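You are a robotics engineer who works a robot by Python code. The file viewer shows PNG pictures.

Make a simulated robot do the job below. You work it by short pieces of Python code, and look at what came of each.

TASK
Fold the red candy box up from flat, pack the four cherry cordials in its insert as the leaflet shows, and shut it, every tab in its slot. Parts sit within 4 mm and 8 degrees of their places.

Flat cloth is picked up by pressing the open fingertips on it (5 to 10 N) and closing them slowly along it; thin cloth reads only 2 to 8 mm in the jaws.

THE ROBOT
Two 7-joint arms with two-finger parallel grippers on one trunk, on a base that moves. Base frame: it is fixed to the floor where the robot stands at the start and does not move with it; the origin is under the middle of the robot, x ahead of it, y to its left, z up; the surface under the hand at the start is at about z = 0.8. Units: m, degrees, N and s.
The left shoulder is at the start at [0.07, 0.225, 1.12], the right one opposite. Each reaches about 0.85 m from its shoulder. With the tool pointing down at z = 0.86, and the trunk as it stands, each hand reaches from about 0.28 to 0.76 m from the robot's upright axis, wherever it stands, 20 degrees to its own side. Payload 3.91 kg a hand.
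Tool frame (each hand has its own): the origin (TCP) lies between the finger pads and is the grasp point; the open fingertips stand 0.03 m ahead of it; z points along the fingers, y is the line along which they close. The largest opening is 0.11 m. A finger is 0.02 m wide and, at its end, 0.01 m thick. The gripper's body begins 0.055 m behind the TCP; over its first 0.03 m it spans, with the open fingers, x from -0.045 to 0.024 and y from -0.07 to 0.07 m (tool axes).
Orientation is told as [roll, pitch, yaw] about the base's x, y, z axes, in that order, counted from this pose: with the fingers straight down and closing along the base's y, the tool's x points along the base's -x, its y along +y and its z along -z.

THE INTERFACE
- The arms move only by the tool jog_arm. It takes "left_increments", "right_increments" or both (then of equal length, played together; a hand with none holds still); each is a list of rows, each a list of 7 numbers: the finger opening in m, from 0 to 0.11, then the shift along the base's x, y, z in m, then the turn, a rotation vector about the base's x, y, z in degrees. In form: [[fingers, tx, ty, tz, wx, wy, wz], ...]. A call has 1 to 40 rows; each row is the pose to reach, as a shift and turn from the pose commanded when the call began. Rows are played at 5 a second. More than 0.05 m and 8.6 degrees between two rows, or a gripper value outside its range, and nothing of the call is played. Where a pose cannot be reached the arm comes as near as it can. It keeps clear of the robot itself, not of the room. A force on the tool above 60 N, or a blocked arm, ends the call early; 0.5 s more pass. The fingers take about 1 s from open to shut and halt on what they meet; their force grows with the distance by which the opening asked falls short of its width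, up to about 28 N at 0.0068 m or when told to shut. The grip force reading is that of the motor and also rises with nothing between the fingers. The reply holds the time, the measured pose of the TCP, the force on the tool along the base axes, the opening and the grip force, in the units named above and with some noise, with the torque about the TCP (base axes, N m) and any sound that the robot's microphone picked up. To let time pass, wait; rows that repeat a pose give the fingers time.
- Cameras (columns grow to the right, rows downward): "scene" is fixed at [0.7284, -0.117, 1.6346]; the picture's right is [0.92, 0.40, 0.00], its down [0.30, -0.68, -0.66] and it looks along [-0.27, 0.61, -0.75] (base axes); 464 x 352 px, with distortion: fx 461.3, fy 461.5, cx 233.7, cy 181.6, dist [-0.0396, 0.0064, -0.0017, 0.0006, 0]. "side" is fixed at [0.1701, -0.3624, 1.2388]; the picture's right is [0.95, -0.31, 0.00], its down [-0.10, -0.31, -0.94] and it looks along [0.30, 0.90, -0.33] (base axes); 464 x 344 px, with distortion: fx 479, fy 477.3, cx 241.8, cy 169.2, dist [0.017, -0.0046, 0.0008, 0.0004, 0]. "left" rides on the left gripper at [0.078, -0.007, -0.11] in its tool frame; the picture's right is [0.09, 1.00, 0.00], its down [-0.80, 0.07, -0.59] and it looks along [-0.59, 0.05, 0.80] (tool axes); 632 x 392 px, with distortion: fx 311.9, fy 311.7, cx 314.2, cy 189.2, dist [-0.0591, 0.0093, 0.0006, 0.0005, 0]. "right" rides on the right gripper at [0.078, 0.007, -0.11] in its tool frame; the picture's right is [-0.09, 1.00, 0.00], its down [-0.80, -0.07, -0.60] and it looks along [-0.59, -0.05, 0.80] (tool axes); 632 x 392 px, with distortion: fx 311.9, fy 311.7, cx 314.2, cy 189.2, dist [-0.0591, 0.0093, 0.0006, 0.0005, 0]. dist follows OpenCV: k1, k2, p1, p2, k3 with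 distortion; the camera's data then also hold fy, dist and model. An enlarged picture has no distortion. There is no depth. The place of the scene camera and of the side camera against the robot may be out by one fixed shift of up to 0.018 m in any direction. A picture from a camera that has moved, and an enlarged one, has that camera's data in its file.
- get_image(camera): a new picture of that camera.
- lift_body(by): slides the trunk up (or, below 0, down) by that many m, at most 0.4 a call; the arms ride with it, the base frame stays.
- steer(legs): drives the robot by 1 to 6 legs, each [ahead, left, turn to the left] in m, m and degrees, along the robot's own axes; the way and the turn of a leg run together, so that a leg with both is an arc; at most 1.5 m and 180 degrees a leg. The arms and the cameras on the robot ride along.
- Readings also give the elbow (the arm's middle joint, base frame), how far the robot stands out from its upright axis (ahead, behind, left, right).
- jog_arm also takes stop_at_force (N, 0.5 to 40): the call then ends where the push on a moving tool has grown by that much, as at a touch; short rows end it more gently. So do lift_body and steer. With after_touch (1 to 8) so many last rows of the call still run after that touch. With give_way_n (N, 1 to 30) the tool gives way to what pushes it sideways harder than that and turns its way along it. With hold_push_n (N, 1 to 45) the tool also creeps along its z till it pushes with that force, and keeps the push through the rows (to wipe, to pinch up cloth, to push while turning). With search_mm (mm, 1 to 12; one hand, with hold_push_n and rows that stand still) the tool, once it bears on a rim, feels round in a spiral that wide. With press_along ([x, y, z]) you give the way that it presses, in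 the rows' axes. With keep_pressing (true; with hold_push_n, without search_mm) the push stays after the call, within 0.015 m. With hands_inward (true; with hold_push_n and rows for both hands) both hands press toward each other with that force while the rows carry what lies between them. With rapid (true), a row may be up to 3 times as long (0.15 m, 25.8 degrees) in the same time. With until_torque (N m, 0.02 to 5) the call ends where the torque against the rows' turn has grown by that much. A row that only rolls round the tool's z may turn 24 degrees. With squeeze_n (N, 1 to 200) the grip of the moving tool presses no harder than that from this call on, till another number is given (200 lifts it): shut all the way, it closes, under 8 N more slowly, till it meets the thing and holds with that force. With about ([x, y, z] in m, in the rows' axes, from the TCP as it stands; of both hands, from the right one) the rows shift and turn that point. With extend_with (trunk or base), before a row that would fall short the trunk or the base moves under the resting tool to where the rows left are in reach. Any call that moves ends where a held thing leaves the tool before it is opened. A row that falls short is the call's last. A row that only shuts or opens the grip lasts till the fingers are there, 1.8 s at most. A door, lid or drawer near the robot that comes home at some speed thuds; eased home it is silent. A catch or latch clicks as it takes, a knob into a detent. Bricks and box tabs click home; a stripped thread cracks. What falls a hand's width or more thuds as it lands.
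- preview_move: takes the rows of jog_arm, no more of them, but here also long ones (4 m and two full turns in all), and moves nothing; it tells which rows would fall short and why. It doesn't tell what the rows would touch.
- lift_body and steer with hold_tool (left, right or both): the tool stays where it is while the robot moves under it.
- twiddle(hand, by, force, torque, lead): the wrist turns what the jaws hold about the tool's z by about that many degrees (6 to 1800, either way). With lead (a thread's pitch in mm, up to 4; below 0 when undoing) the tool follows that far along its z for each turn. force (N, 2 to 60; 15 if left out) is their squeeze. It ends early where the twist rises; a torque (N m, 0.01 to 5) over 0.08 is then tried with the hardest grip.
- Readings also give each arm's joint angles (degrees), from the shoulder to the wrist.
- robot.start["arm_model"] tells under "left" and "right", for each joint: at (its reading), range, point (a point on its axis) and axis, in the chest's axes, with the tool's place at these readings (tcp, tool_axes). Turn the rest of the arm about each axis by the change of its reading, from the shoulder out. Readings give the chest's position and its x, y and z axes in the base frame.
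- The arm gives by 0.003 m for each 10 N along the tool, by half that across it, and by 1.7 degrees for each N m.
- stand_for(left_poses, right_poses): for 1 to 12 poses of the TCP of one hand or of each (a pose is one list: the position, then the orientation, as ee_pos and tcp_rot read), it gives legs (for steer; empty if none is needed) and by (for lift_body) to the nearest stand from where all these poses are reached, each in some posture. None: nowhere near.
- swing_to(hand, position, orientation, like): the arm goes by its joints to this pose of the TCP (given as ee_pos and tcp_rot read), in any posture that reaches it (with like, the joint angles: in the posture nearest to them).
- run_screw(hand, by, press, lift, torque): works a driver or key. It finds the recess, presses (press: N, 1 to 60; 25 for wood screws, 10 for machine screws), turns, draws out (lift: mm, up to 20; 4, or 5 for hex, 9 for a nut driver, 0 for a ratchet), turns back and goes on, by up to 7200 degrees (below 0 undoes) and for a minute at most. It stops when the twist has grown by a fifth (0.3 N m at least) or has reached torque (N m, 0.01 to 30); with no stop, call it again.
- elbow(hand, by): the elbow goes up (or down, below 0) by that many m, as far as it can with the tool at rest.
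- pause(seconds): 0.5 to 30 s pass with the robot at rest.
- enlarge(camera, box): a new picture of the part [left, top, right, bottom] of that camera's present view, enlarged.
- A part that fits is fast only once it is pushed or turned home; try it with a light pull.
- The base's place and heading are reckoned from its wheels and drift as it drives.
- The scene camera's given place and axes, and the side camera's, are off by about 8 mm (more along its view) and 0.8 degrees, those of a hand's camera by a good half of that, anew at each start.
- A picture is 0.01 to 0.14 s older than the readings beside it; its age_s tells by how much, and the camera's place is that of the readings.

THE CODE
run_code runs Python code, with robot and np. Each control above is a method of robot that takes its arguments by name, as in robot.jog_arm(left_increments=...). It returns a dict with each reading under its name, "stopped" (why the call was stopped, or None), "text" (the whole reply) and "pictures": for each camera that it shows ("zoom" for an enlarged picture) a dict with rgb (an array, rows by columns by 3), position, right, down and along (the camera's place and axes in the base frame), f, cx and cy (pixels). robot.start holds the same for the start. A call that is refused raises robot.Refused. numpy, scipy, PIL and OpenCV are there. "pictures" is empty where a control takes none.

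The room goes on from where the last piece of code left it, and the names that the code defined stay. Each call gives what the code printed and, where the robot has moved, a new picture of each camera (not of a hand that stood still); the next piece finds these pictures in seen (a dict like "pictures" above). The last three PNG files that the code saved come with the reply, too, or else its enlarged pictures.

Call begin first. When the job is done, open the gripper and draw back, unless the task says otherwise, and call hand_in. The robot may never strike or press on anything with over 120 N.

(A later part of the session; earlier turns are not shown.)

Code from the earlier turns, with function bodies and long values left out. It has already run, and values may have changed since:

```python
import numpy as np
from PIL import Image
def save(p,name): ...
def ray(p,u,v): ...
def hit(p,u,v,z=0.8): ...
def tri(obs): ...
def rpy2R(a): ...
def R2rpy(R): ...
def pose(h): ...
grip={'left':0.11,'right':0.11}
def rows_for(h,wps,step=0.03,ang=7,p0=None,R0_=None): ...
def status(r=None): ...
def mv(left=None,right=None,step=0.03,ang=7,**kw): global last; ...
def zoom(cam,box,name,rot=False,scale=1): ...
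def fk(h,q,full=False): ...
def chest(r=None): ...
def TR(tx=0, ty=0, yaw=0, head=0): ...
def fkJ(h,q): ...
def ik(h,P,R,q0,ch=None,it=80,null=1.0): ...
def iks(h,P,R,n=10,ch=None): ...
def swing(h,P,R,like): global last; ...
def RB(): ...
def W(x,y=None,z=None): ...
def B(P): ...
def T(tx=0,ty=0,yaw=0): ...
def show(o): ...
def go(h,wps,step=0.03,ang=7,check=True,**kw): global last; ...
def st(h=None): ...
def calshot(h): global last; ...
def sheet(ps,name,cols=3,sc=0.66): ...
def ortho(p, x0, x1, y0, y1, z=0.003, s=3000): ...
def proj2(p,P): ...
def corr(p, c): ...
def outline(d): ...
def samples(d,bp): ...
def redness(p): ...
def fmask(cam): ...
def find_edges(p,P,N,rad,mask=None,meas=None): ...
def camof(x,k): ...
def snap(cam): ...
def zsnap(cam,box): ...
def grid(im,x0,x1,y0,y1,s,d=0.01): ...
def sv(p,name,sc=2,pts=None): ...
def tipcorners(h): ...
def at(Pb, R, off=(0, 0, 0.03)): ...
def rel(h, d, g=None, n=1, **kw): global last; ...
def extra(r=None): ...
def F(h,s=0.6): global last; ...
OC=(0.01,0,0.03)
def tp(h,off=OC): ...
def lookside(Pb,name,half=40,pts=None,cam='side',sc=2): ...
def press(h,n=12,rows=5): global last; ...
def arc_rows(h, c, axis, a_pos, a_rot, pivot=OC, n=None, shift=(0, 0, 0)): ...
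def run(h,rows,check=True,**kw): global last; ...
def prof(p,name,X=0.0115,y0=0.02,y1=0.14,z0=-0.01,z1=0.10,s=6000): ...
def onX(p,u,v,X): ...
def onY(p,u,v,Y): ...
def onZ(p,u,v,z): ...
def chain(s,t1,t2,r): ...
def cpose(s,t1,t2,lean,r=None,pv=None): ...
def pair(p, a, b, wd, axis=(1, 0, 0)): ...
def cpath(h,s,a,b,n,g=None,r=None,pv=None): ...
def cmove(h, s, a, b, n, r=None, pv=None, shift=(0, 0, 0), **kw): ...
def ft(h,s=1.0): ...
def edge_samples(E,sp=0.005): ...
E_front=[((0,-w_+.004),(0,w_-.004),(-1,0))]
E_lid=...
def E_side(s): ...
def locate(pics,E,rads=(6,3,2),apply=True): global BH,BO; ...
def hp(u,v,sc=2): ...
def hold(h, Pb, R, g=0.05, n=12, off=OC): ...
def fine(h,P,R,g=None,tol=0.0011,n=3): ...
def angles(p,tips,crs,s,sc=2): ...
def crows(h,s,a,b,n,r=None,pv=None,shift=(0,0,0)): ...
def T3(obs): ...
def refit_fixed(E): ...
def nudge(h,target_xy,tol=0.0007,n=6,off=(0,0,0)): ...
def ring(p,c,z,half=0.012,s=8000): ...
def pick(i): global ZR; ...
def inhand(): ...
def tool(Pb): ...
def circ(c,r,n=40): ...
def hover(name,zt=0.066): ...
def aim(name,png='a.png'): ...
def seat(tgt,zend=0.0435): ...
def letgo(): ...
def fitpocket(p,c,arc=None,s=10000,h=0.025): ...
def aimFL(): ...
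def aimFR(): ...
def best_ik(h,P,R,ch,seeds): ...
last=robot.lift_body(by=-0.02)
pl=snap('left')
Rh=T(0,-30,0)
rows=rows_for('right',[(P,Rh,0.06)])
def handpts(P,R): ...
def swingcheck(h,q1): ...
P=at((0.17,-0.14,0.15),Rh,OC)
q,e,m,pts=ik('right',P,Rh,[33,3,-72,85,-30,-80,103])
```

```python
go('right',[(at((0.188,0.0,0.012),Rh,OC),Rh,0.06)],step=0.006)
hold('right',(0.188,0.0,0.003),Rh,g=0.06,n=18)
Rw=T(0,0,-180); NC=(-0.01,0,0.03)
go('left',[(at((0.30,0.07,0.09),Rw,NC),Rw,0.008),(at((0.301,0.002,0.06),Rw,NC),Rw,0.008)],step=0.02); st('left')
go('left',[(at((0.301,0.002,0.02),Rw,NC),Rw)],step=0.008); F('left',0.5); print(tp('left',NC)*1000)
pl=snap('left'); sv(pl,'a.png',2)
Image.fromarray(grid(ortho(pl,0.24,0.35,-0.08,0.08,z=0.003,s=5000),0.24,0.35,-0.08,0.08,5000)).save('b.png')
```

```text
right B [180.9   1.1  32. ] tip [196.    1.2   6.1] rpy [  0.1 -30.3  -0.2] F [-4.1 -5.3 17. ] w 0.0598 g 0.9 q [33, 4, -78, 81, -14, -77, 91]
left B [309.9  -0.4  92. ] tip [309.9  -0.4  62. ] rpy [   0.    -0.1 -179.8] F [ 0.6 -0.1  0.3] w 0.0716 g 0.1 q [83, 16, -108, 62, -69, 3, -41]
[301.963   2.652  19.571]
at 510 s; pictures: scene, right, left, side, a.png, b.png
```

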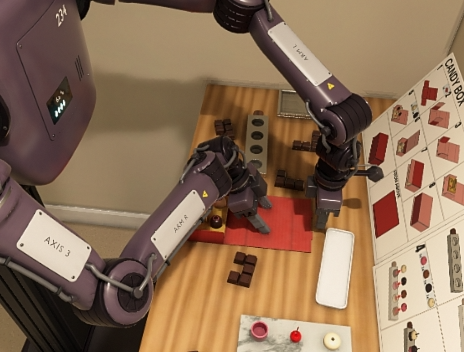

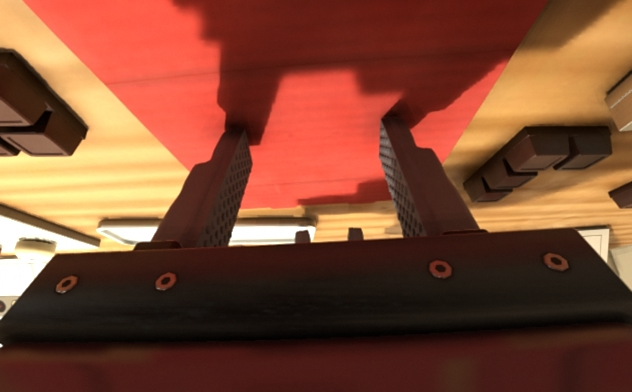

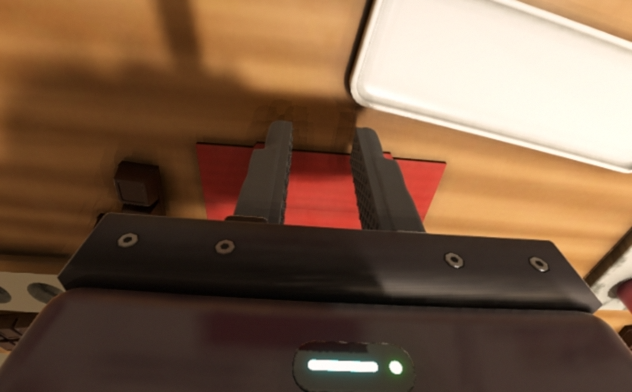

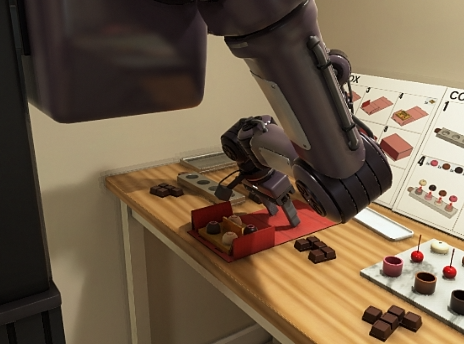

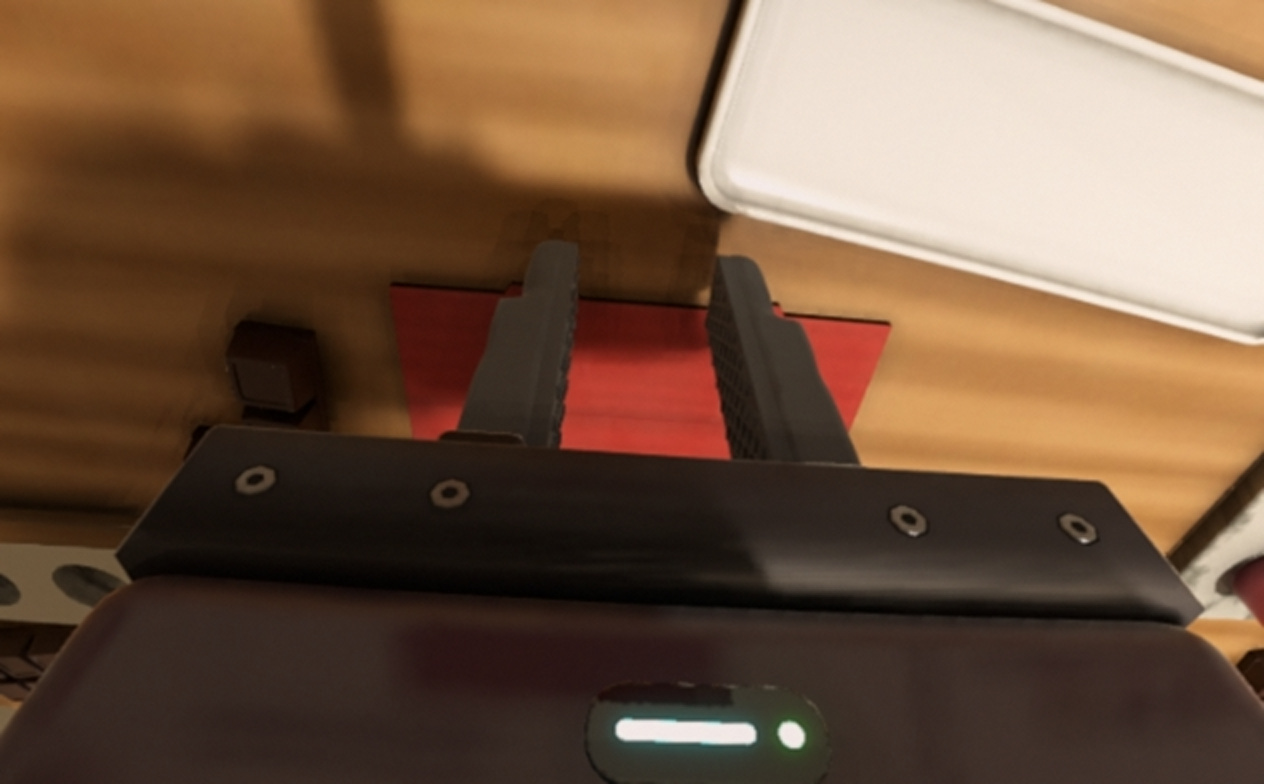

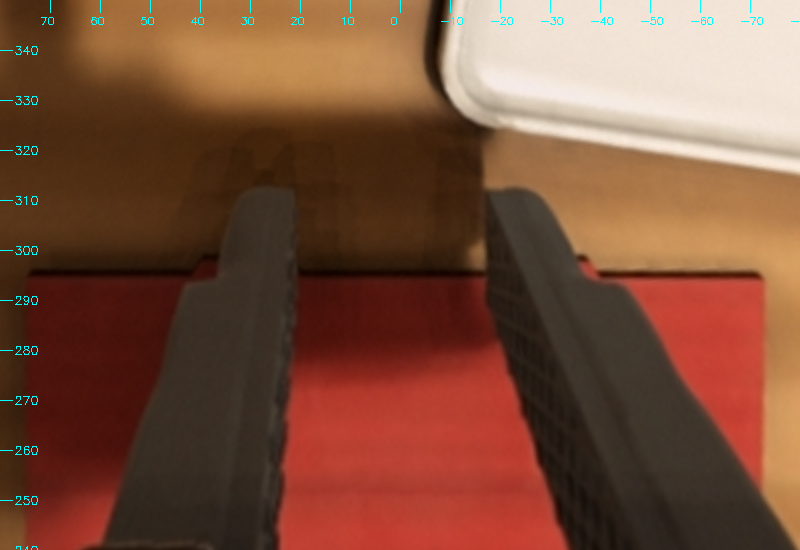

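```python
rel('left',(0,0,0),g=0.007,n=4,squeeze_n=200); st('left')
rel('left',(-0.003,-0.001,-0.013),n=5); print(tp('left',NC)*1000)
for i in range(10):
    f=F('left',0.5); t=tp('left',NC); print((t*1000).round(1),f.round(1))
    if f[2]>1.5: break
    rel('left',(0,0,-0.002 if t[2]>0.003 else -0.0008))
for i in range(10):
    rel('left',(-0.001,0,0)); f=F('left',0.5); t=tp('left',NC); print('push',(t*1000).round(1),f.round(1),(np.array(last['right_ft_force'])@RB()).round(1))
    if f[0]>8: break
pc=lookside((0.28,0,0.0),'c.png',half=35,cam='scene')
```

```text
left B [312.3   2.5  49.7] tip [312.1   2.6  19.7] rpy [ -0.2  -0.4 179.9] F [-1.3 -0.1 -0.1] w 0.007 g 0.0 q [79, 13, -110, 55, -65, 4, -45]
[299.1262   3.9123   6.7707]
[299.1   3.8   6.7] [ 0.4 -0.8 -1. ]
[297.3   2.7   5. ] [-0.4 -0.2  0.3]
[299.4   3.4   4.5] [-0.2  0.2  0.1]
[297.7   2.6   1.9] [-0.7 -0.1 -0.8]
[298.3   3.4  -0.9] [ 0.  -0.3 -0.6]
[298.3   3.3  -0.9] [-0.3  0.6  1. ]
[298.3   3.1  -0.9] [-1.8  1.6  3.7]
push [298.3   3.3  -1.1] [0.8 0.1 5.6] [-2.6 -2.7 18.3]
push [298.2   3.2  -1.1] [2.1 0.4 4.8] [-1.4 -2.7 17.7]
push [297.9   4.2   0.1] [4.5 1.3 4.3] [-2.4 -3.  17.9]
push [295.1   1.9  -0.1] [3.4 0.5 4.7] [-2.1 -3.  17.8]
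push [294.    3.    0.4] [ 3.1 -0.   5.7] [-1.6 -2.4 18.2]
push [294.    3.    0.4] [ 4.4 -1.2  4.3] [-1.8 -2.9 17.7]
push [293.9   3.    0.3] [ 5.6 -0.4  4. ] [-2.7 -2.7 18.4]
push [293.9   3.    0.3] [ 5.4 -0.5  4.4] [-2.3 -2.2 18. ]
push [293.8   3.    0.4] [ 9.4 -0.7  2.4] [-1.4 -2.9 18. ]
at 528 s; pictures: scene, left, side, c.png
```

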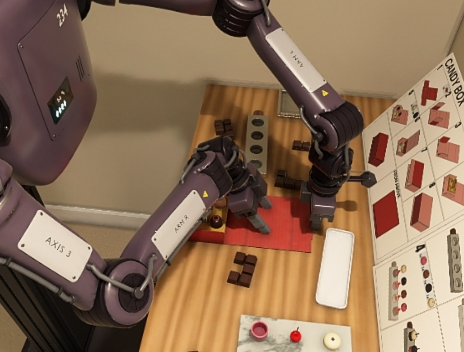

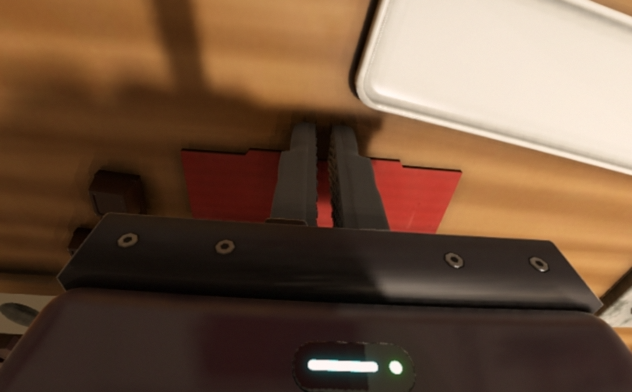

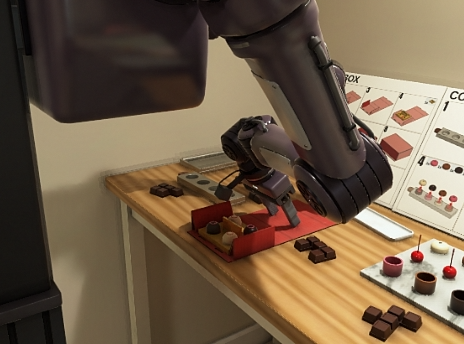

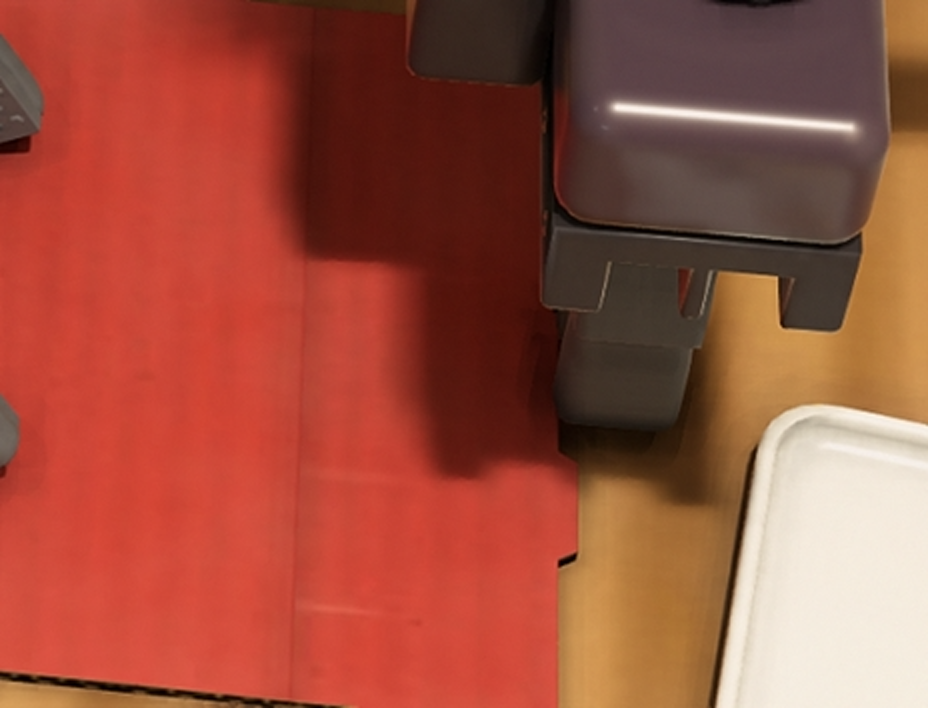

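```python
def flaparc(p0,p1,Re=0.0395,n=4,dz=0):
    a0=np.radians(p0); rows=[]
    for i in range(1,n+1):
        a=np.radians(p0+(p1-p0)*i/n); d=RB()@np.array([Re*(np.cos(a)-np.cos(a0)),0,Re*(np.sin(a)-np.sin(a0))+dz*i/n])
        rows.append([grip['left'],*map(float,d),0,0,0])
    run('left',rows,check=False); f=F('left',0.5); t=tp('left',NC); ph=np.arctan2(t[2]-0.0005,t[0]-0.2508)
    rad=f[0]*np.cos(ph)+f[2]*np.sin(ph); tan=-f[0]*np.sin(ph)+f[2]*np.cos(ph)
    print('phi',round(np.degrees(ph)),'r',round(np.hypot(t[2]-0.0005,t[0]-0.2508)*1000,1),'radial',round(rad,1),'tang',round(tan,1),'holder',(np.array(last['right_ft_force'])@RB()).round(1)); return rad,tan
rad,tan=flaparc(0,15,dz=0.001)
pr=zsnap('right',[240,150,400,250]); sv(pr,'a.png',1.5)
if rad>4: rad,tan=flaparc(15,30)
pr=zsnap('right',[240,150,400,250]); sv(pr,'b.png',1.5)
pc=lookside((0.28,0,0.0),'c.png',half=35,cam='scene')
```

```text
phi 15 r 38.5 radial 0.1 tang -0.1 holder [-2.5 -2.9 18.2]
at 530 s; pictures: scene, left, side, a.png, b.png, c.png
```

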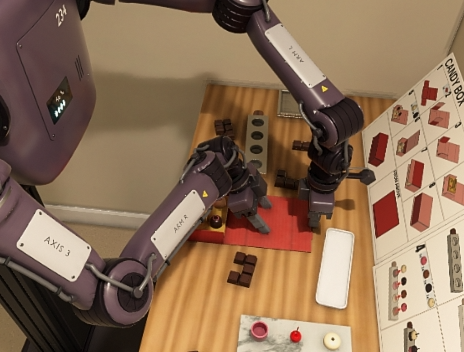

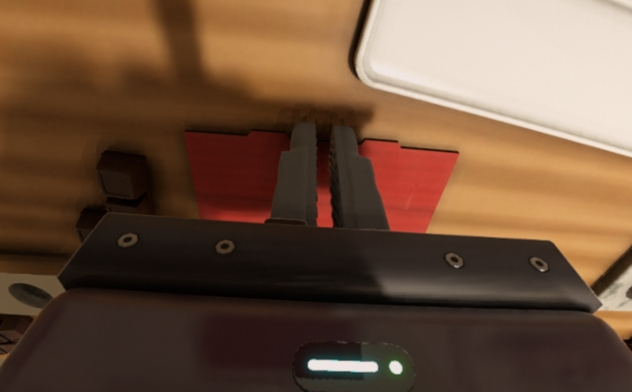

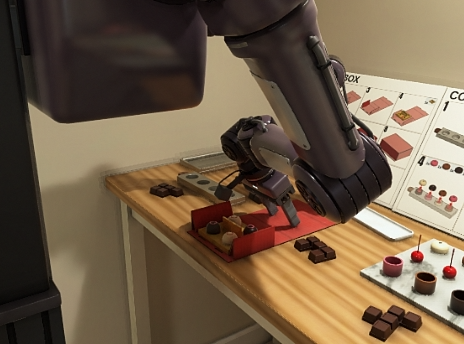

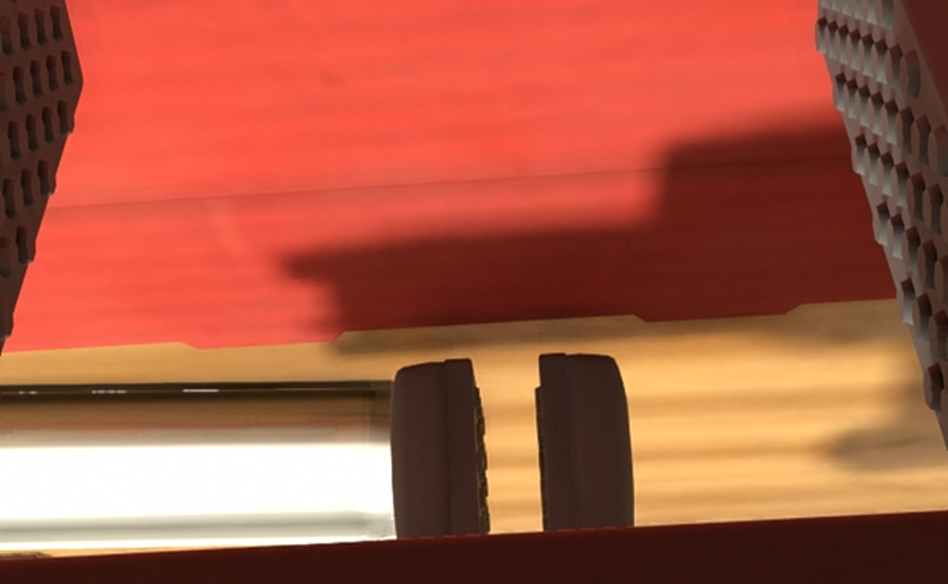

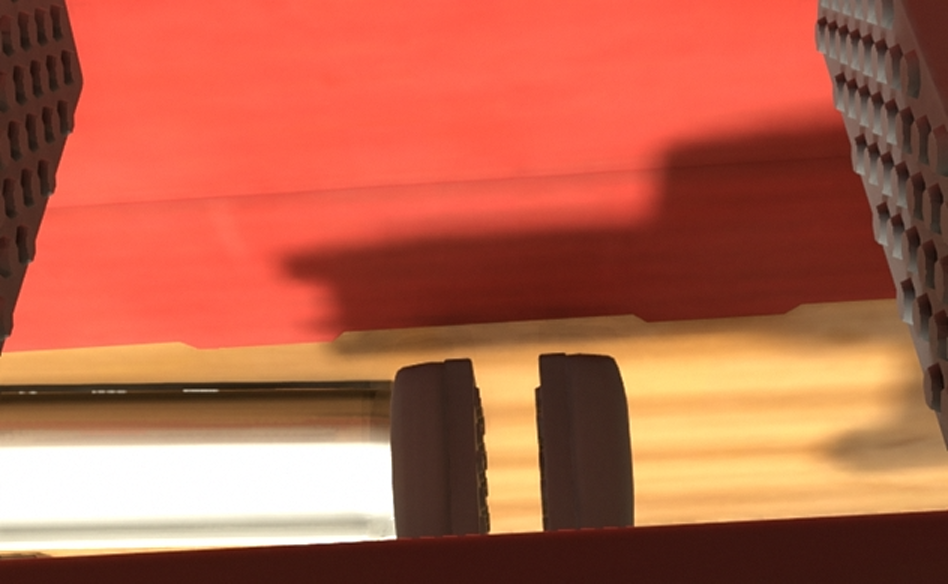

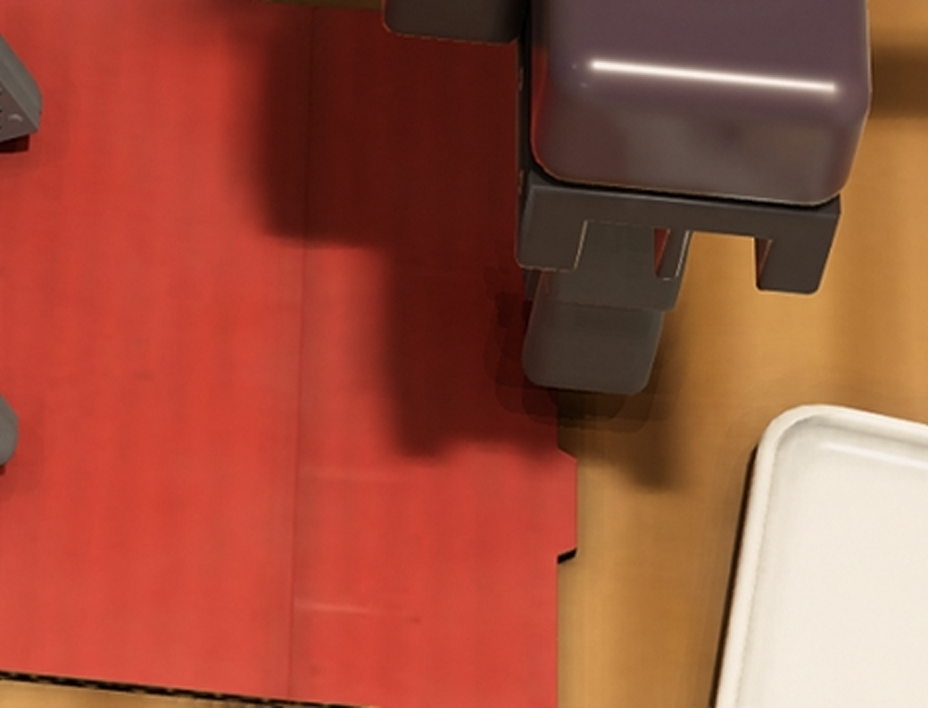

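```python
press('right',26)
go('left',[(at((0.2975,0.002,0.011),Rw,NC),Rw)],step=0.004)
def touchdown(h,off,fz=1.2):
    for i in range(14):
        f=F(h,0.5); t=tp(h,off)
        if f[2]>fz: break
        rel(h,(0,0,-0.003 if t[2]>0.005 else -0.0008))
    print('down',(t*1000).round(1),f.round(1))
touchdown('left',NC)
for i in range(14):
    rel('left',(-0.0013,0,0)); f=F('left',0.5); t=tp('left',NC); print('push',(t*1000).round(1),f.round(1),(np.array(last['right_ft_force'])@RB()).round(1))
    if f[0]>15: break
for i in range(8):
    rel('left',(0,0,0.0009)); f=F('left',0.5); t=tp('left',NC); print('lift',(t*1000).round(1),f.round(1),(np.array(last['right_ft_force'])@RB()).round(1))
    if f[0]<5 or t[2]>0.004: break
pr=zsnap('right',[240,150,400,250]); sv(pr,'b.png',1.5)
pc=lookside((0.28,0,0.0),'c.png',half=35,cam='scene')
```

```text
down [297.3   1.8   0.2] [-0.9  2.3  2.2]
push [297.3   1.6   0.2] [2.2 2.7 3.5] [-4.1 -3.6 25.7]
push [294.3   3.4   0.3] [2.5 0.7 2.3] [-4.1 -3.8 26.3]
push [292.7   2.3  -0.5] [ 3.9 -0.7  2.4] [-5. -4. 26.]
push [292.7   2.4  -0.4] [4.  1.5 1.9] [-5.  -4.  26.2]
push [292.7   2.3  -0.5] [6.6 1.  2.3] [-5.  -3.9 27. ]
push [292.6   2.4  -0.5] [8.3 0.8 1. ] [-4.4 -3.4 26.2]
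push [292.6   2.4  -0.4] [ 9.9 -0.8 -0.2] [-5.1 -3.5 27.2]
push [294.8   1.7  -0.7] [12.  -1.4 -0.9] [-5.2 -3.6 26.4]
push [294.8   1.7  -0.6] [12.7 -1.   0.7] [-6.3 -3.4 26.7]
push [294.5   2.9   0. ] [17.3 -0.2  0.8] [-5.6 -4.2 27.7]
lift [293.3   2.1   1.3] [17.   0.4 -0.2] [-6.5 -2.9 27.6]
lift [294.4   2.2   1.8] [17.4 -0.3  0.2] [-5.9 -3.9 27.1]
lift [293.8   2.    3.5] [17.8 -0.7  0.1] [-6.9 -4.3 27.3]
lift [293.    3.1   4. ] [18.4  1.9  0.1] [-6.4 -4.2 26.8]
at 551 s; pictures: scene, left, side, b.png, c.png
```

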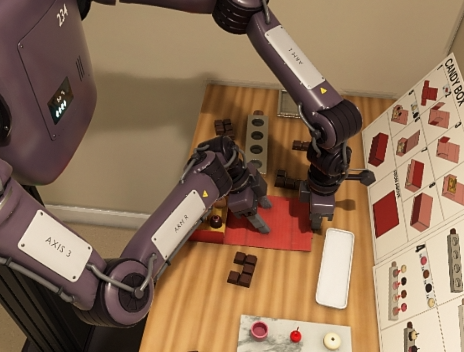

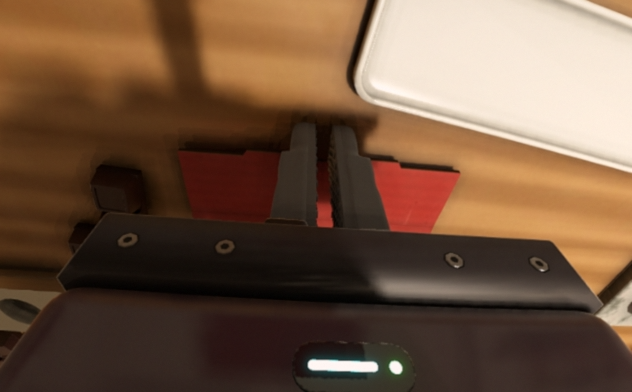

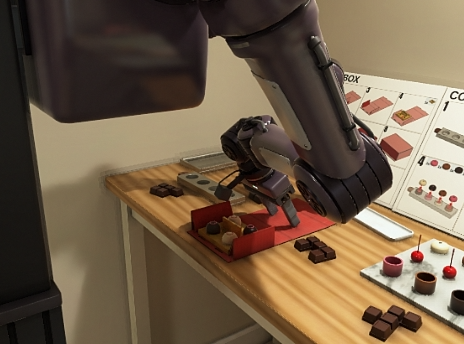

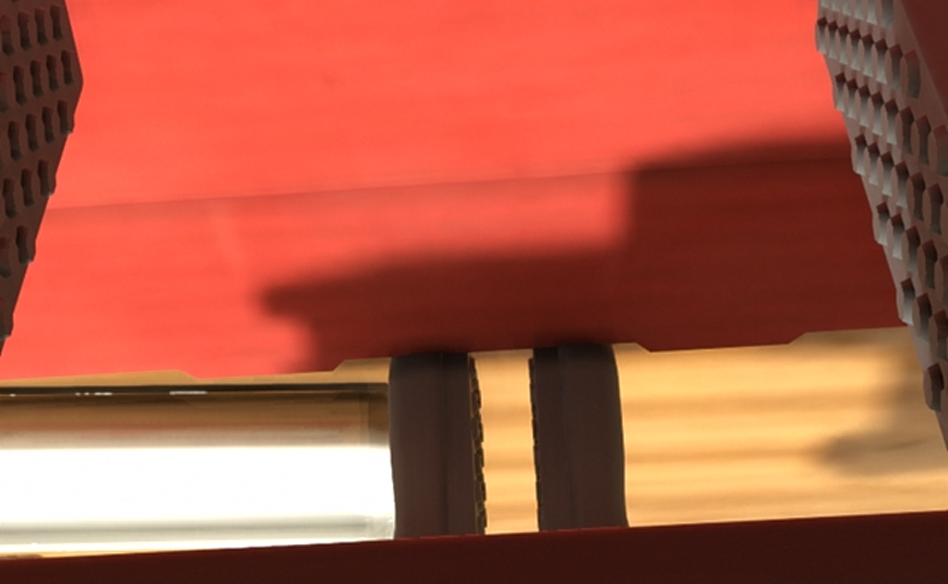

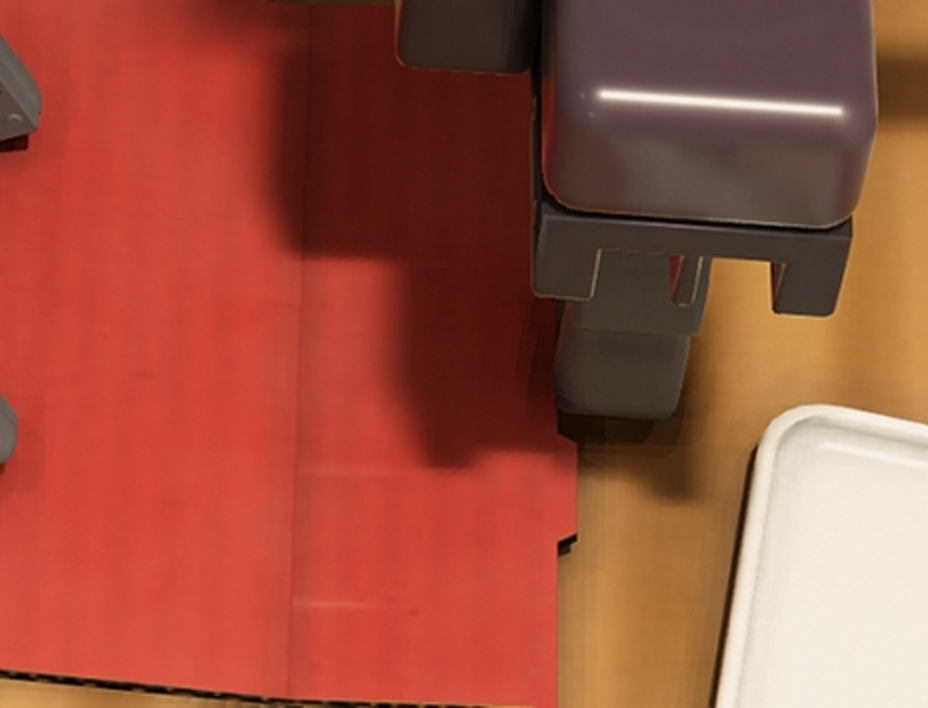

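```python
XC=0.2508
def flapstate():
    f=F('left',0.5); t=tp('left',NC); ph=np.arctan2(t[2]-0.0005,t[0]-XC)
    rad=f[0]*np.cos(ph)+f[2]*np.sin(ph); tan=-f[0]*np.sin(ph)+f[2]*np.cos(ph)
    print('phi',round(np.degrees(ph)),'r',round(np.hypot(t[2]-0.0005,t[0]-XC)*1000,1),'radial',round(rad,1),'tang',round(tan,1),'holder',(np.array(last['right_ft_force'])@RB()).round(1)); return ph,rad,tan
ph,rad,tan=flapstate()
for i in range(12):
    dphi=np.radians(6); Re=0.043-rad/1900
    d=Re*np.array([np.cos(ph+dphi)-np.cos(ph),0,np.sin(ph+dphi)-np.sin(ph)])-np.clip((16-rad)/3500,-0.001,0.0015)*np.array([np.cos(ph),0,np.sin(ph)])
    rel('left',d,n=2); ph,rad,tan=flapstate()
    if rad<5 or ph>np.radians(62): break
pr=zsnap('right',[220,130,420,255]); sv(pr,'b.png',1.5)
pc=lookside((0.27,0,0.02),'c.png',half=45,cam='scene')
```

```text
phi 5 r 42.4 radial 17.1 tang -1.8 holder [-5.7 -3.7 27.3]
phi 8 r 43.5 radial 16.8 tang -1.1 holder [-5.9 -3.6 27.6]
phi 17 r 34.8 radial -0.0 tang 0.1 holder [-5.6 -2.8 25.7]
at 554 s; pictures: scene, left, side, b.png, c.png
```

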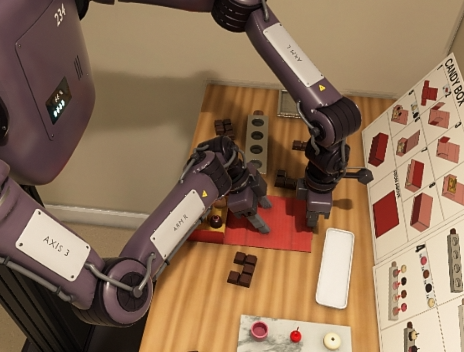

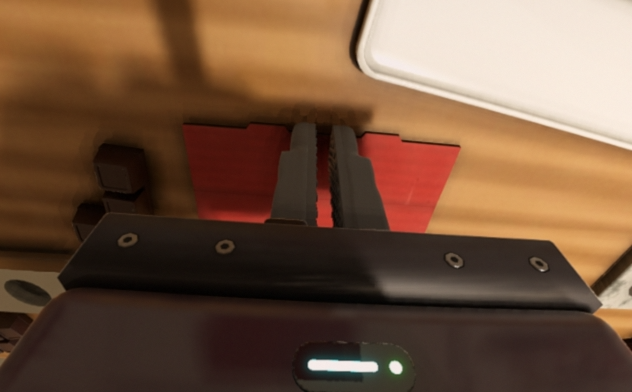

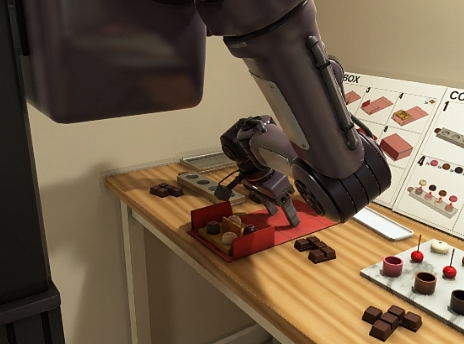

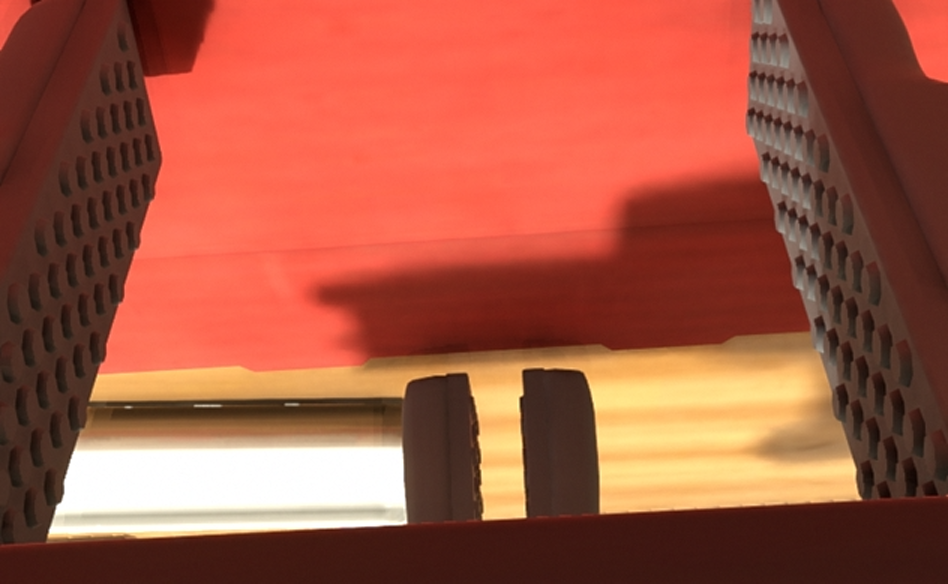

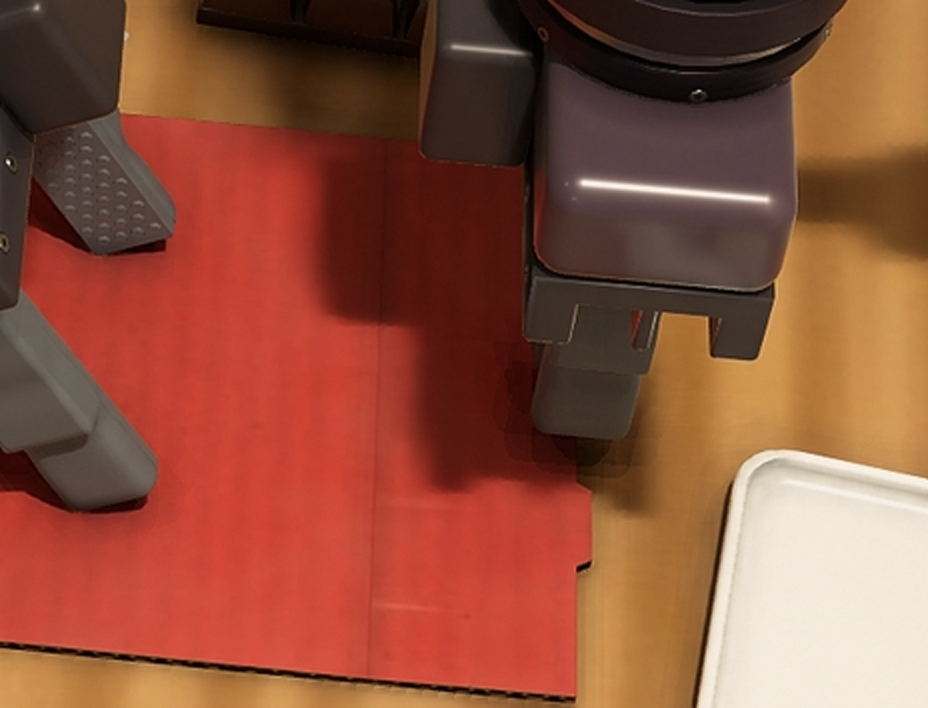

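```python
for q in[(610,349),(724,343),(250,371),(363,365),(500,355)]:
    best=min(((abs(np.hypot(*(onZ(pr,*hp(*q,1.5),z)[[0,2]]-[XC,0.003]))-(0.0463 if q[0]!=500 else 0.043)),z) for z in np.arange(0,0.012,0.0001)))
    print(q,(onZ(pr,*hp(*q,1.5),best[1])*1000).round(1))
print('crease',onZ(pr,*hp(450,240,1.5),0.003)*1000)
go('left',[(at((0.305,0.0,0.045),Rw,NC),Rw,0.09)],step=0.01); F('left',0.8)
pl=zsnap('left',[150,60,480,200]); sv(pl,'a.png',2)
pc=lookside((0.285,-0.05,0.0),'c.png',half=22,cam='scene')
```

```text
(610, 349) [297.   22.3   3.7]
(724, 343) [297.   41.    3.9]
(250, 371) [297.1 -37.8   3.6]
(363, 365) [297.1 -18.8   3.8]
(500, 355) [293.8   4.2   4.7]
crease [250.8732  -0.8722   3.    ]
at 557 s; pictures: scene, left, side, a.png, c.png
```

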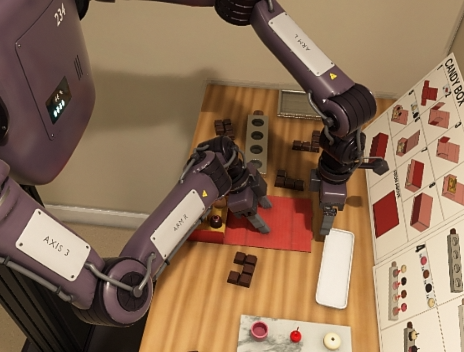

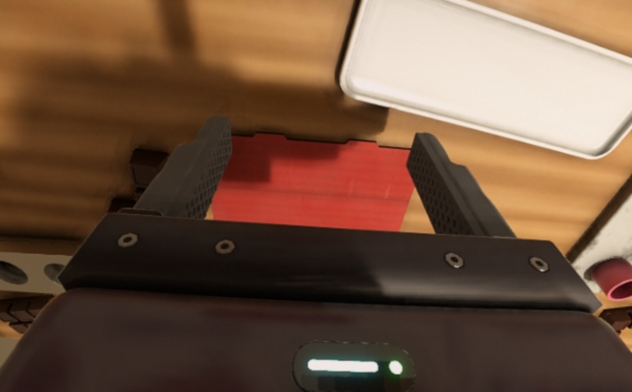

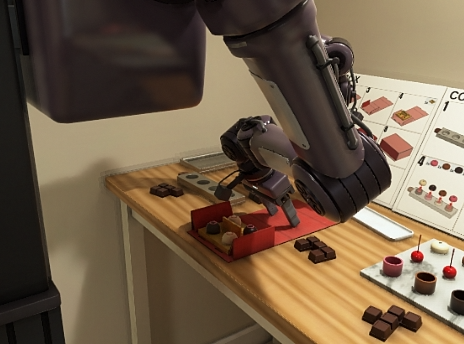

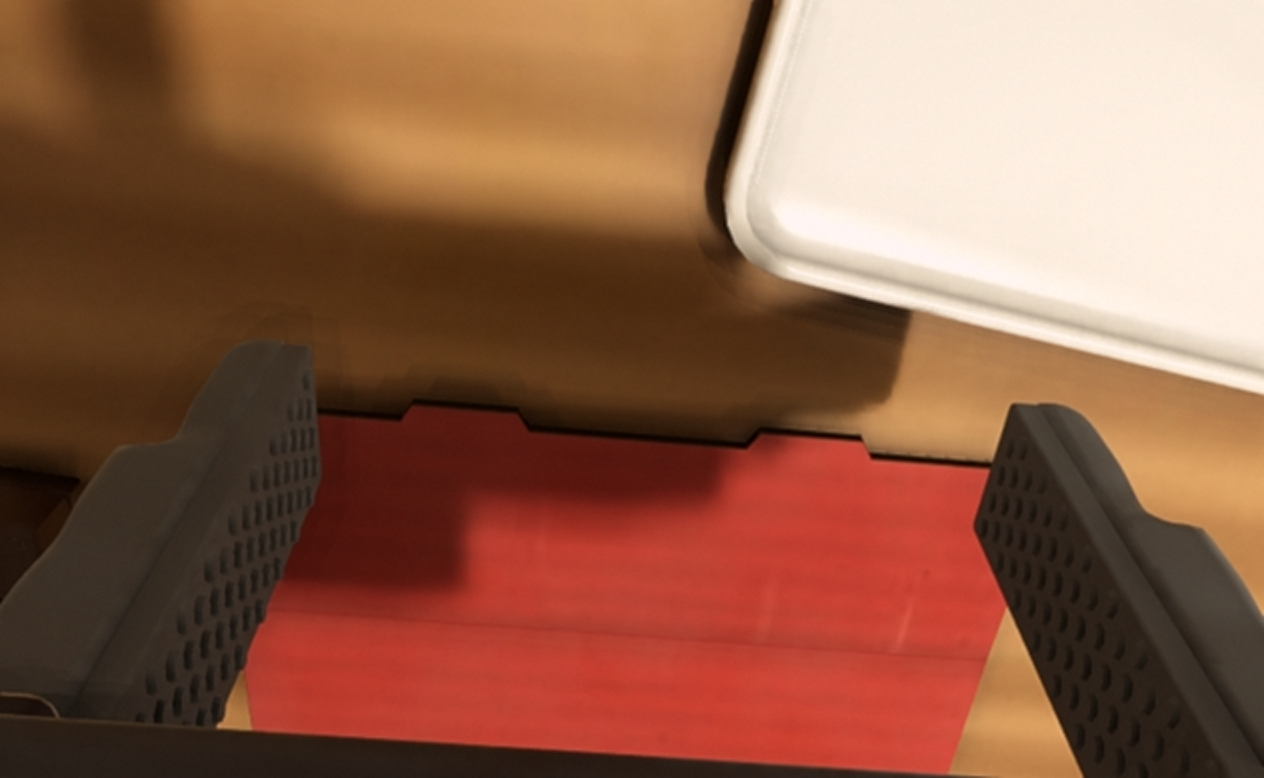

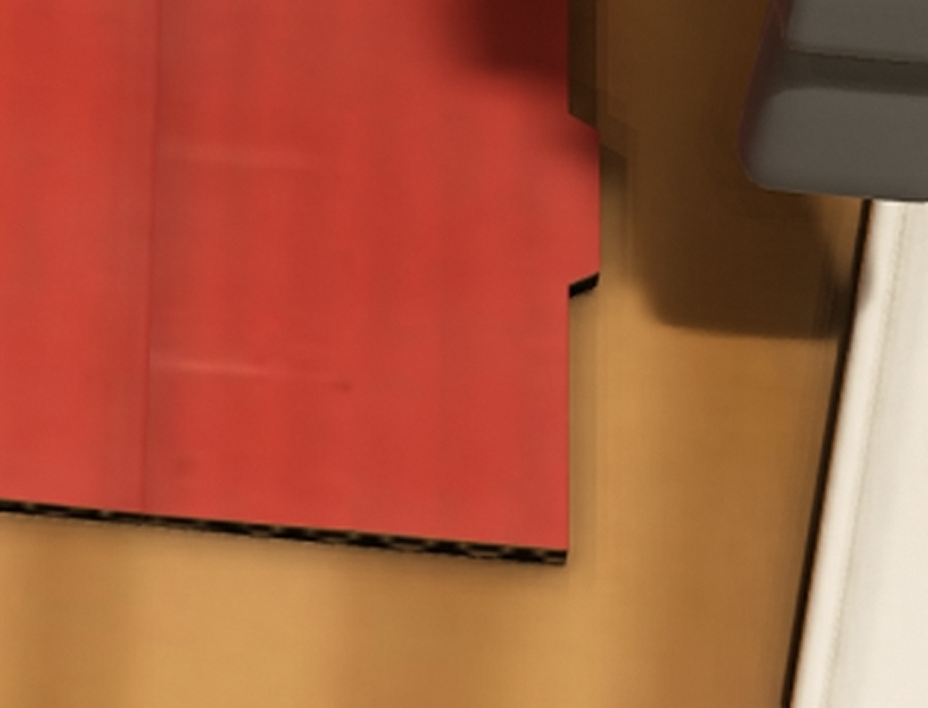

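```python
Rw=T(0,8,-90); NC=(0,0.0125,0.03)
go('left',[(at((0.303,0.0,0.05),T(0,4,-135),NC),T(0,4,-135),0.025),(at((0.299,0.0,0.04),Rw,NC),Rw,0.025)],step=0.02); F('left',0.6)
go('left',[(at((0.2985,0.001,0.012),Rw,NC),Rw)],step=0.006); st(); print(tp('left',NC)*1000)
print(handpts(*pose('left'))[:8,0].min(), handpts(*pose('right'))[:8].max(0))
touchdown('left',NC)
pr=zsnap('right',[220,130,420,255]); sv(pr,'b.png',1.5)
pc=lookside((0.28,0,0.0),'c.png',half=35,cam='scene')
pl=zsnap('left',[220,60,440,200]); sv(pl,'a.png',1.5)
```

```text
left B [289.7   1.6  44.6] tip [285.4   1.6  14.9] rpy [ -8.2  -0.1 -90.1] F [ 0.2 -0.2 -0.6] w 0.0249 g 0.2 q [77, 9, -110, 48, -71, 10, 41]
right B [180.7   1.7  31.9] tip [195.9   1.7   6.1] rpy [ -0.  -30.5  -0.2] F [-3.6 -3.  26.2] w 0.0598 g 1.0 q [33, 4, -78, 81, -14, -77, 91]
[297.7613   1.5333  13.1239]
0.22816488811091956 [0.1918 0.072  0.1495]
down [299.7   2.1   1.2] [-1.1 -0.4  3.7]
at 570 s; pictures: scene, left, side, b.png, c.png, a.png
```

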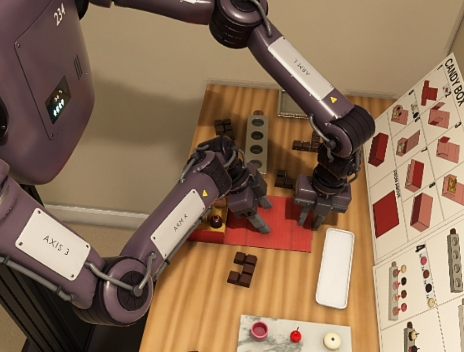

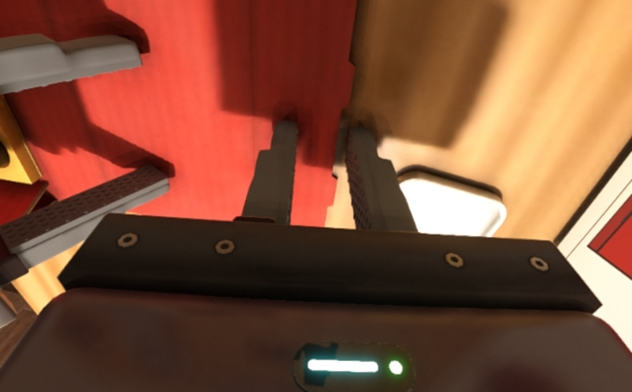

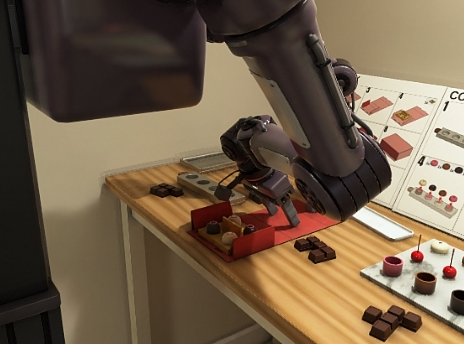

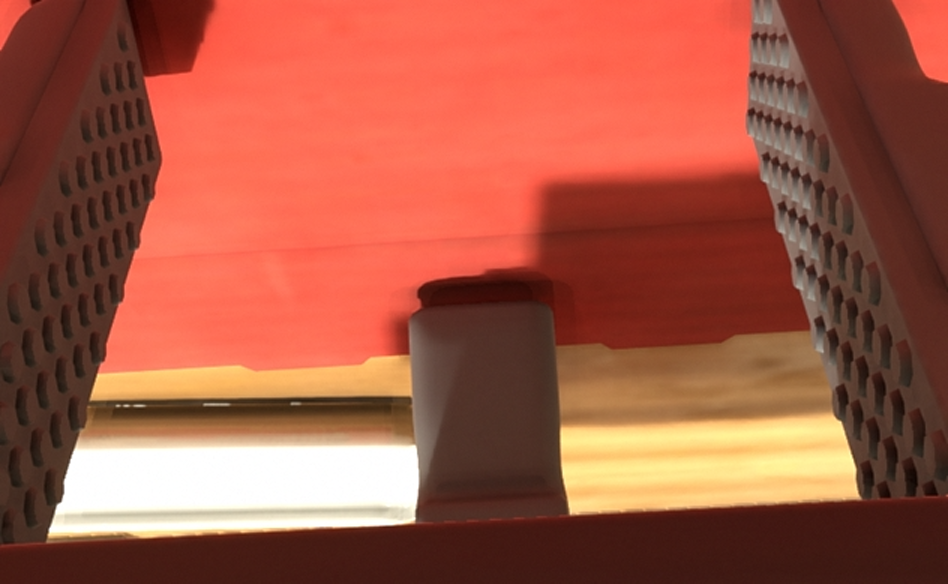

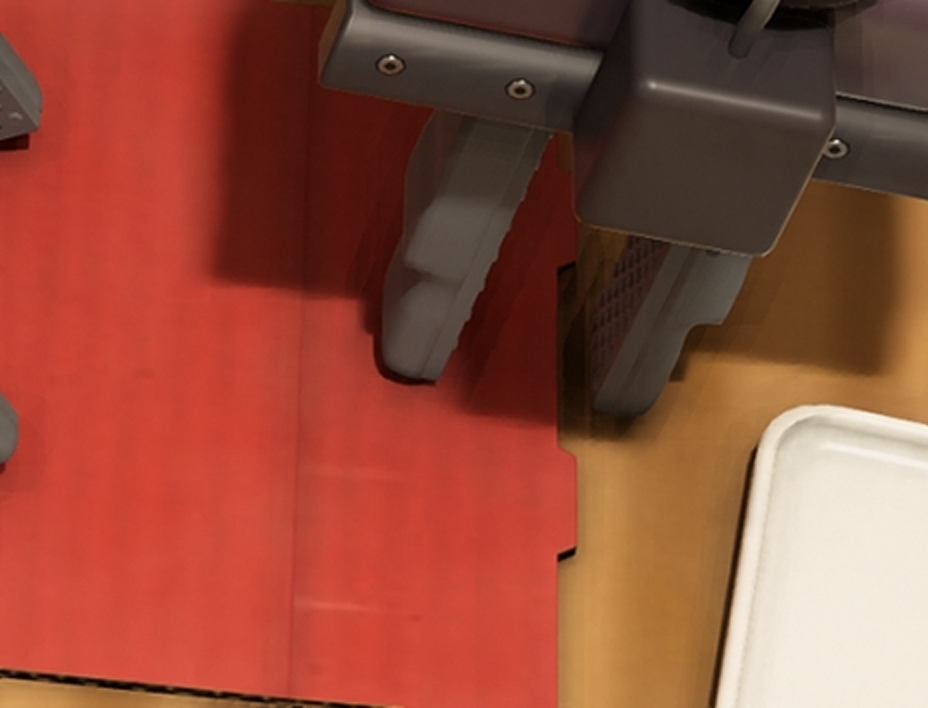

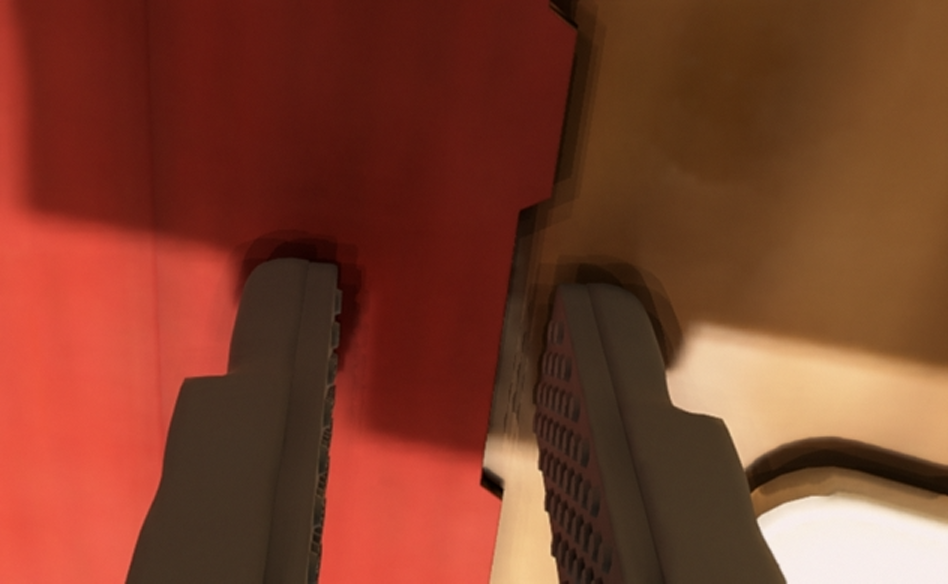

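```python
st()
for i in range(10):
    rel('left',(-0.0013,0,0)); extra()
    f=F('left',0.5); t=tp('left',NC)
    print((t*1000).round(1),f.round(1),'holder',(np.array(last['right_ft_force'])@RB()).round(1))
    if f[0]>11: break
lookside((0.28,0,0.01),'a.png',half=45)
```

```text
left B [291.5   2.2  32.7] tip [287.3   2.1   3. ] rpy [ -8.1  -0.1 -90.1] F [-1.1 -0.4  3.7] w 0.0247 g 0.1 q [76, 8, -111, 45, -70, 11, 40]
right B [180.7   1.7  31.9] tip [195.9   1.8   6.1] rpy [  0.1 -30.5  -0.2] F [-3.8 -2.2 25.9] w 0.0598 g 0.3 q [33, 4, -78, 81, -14, -77, 91]
[299.2   2.    1.3] [ 1.3 -0.1  2. ] holder [-4.  -2.5 26.9]
[298.3   0.8   1.2] [ 2.4 -0.3  1.8] holder [-4.1 -1.6 27.4]
[296.5   1.5   1.9] [3.3 0.6 2. ] holder [-3.7 -2.2 25.6]
[296.    1.5   1.9] [2.5 0.4 3. ] holder [-4.7 -2.  26.6]
[294.    1.3   1.3] [2.3 0.2 2.9] holder [-3.8 -4.1 26. ]
[293.9   1.2   1.3] [ 4.1 -0.2  2.5] holder [-4.3 -2.1 27.3]
[293.3   1.    2.2] [7.4 1.3 2.7] holder [-4.8 -2.9 26.8]
[293.1   1.    2.2] [9.4 1.2 1.1] holder [-5.2 -3.7 26.9]
[293.6   3.    2.7] [10.2  0.8  0.3] holder [-5.4 -4.5 26.9]
[293.5   3.    2.7] [12.2  1.3  1.1] holder [-6.1 -5.4 26.2]
at 579 s; pictures: scene, left, side, a.png
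```

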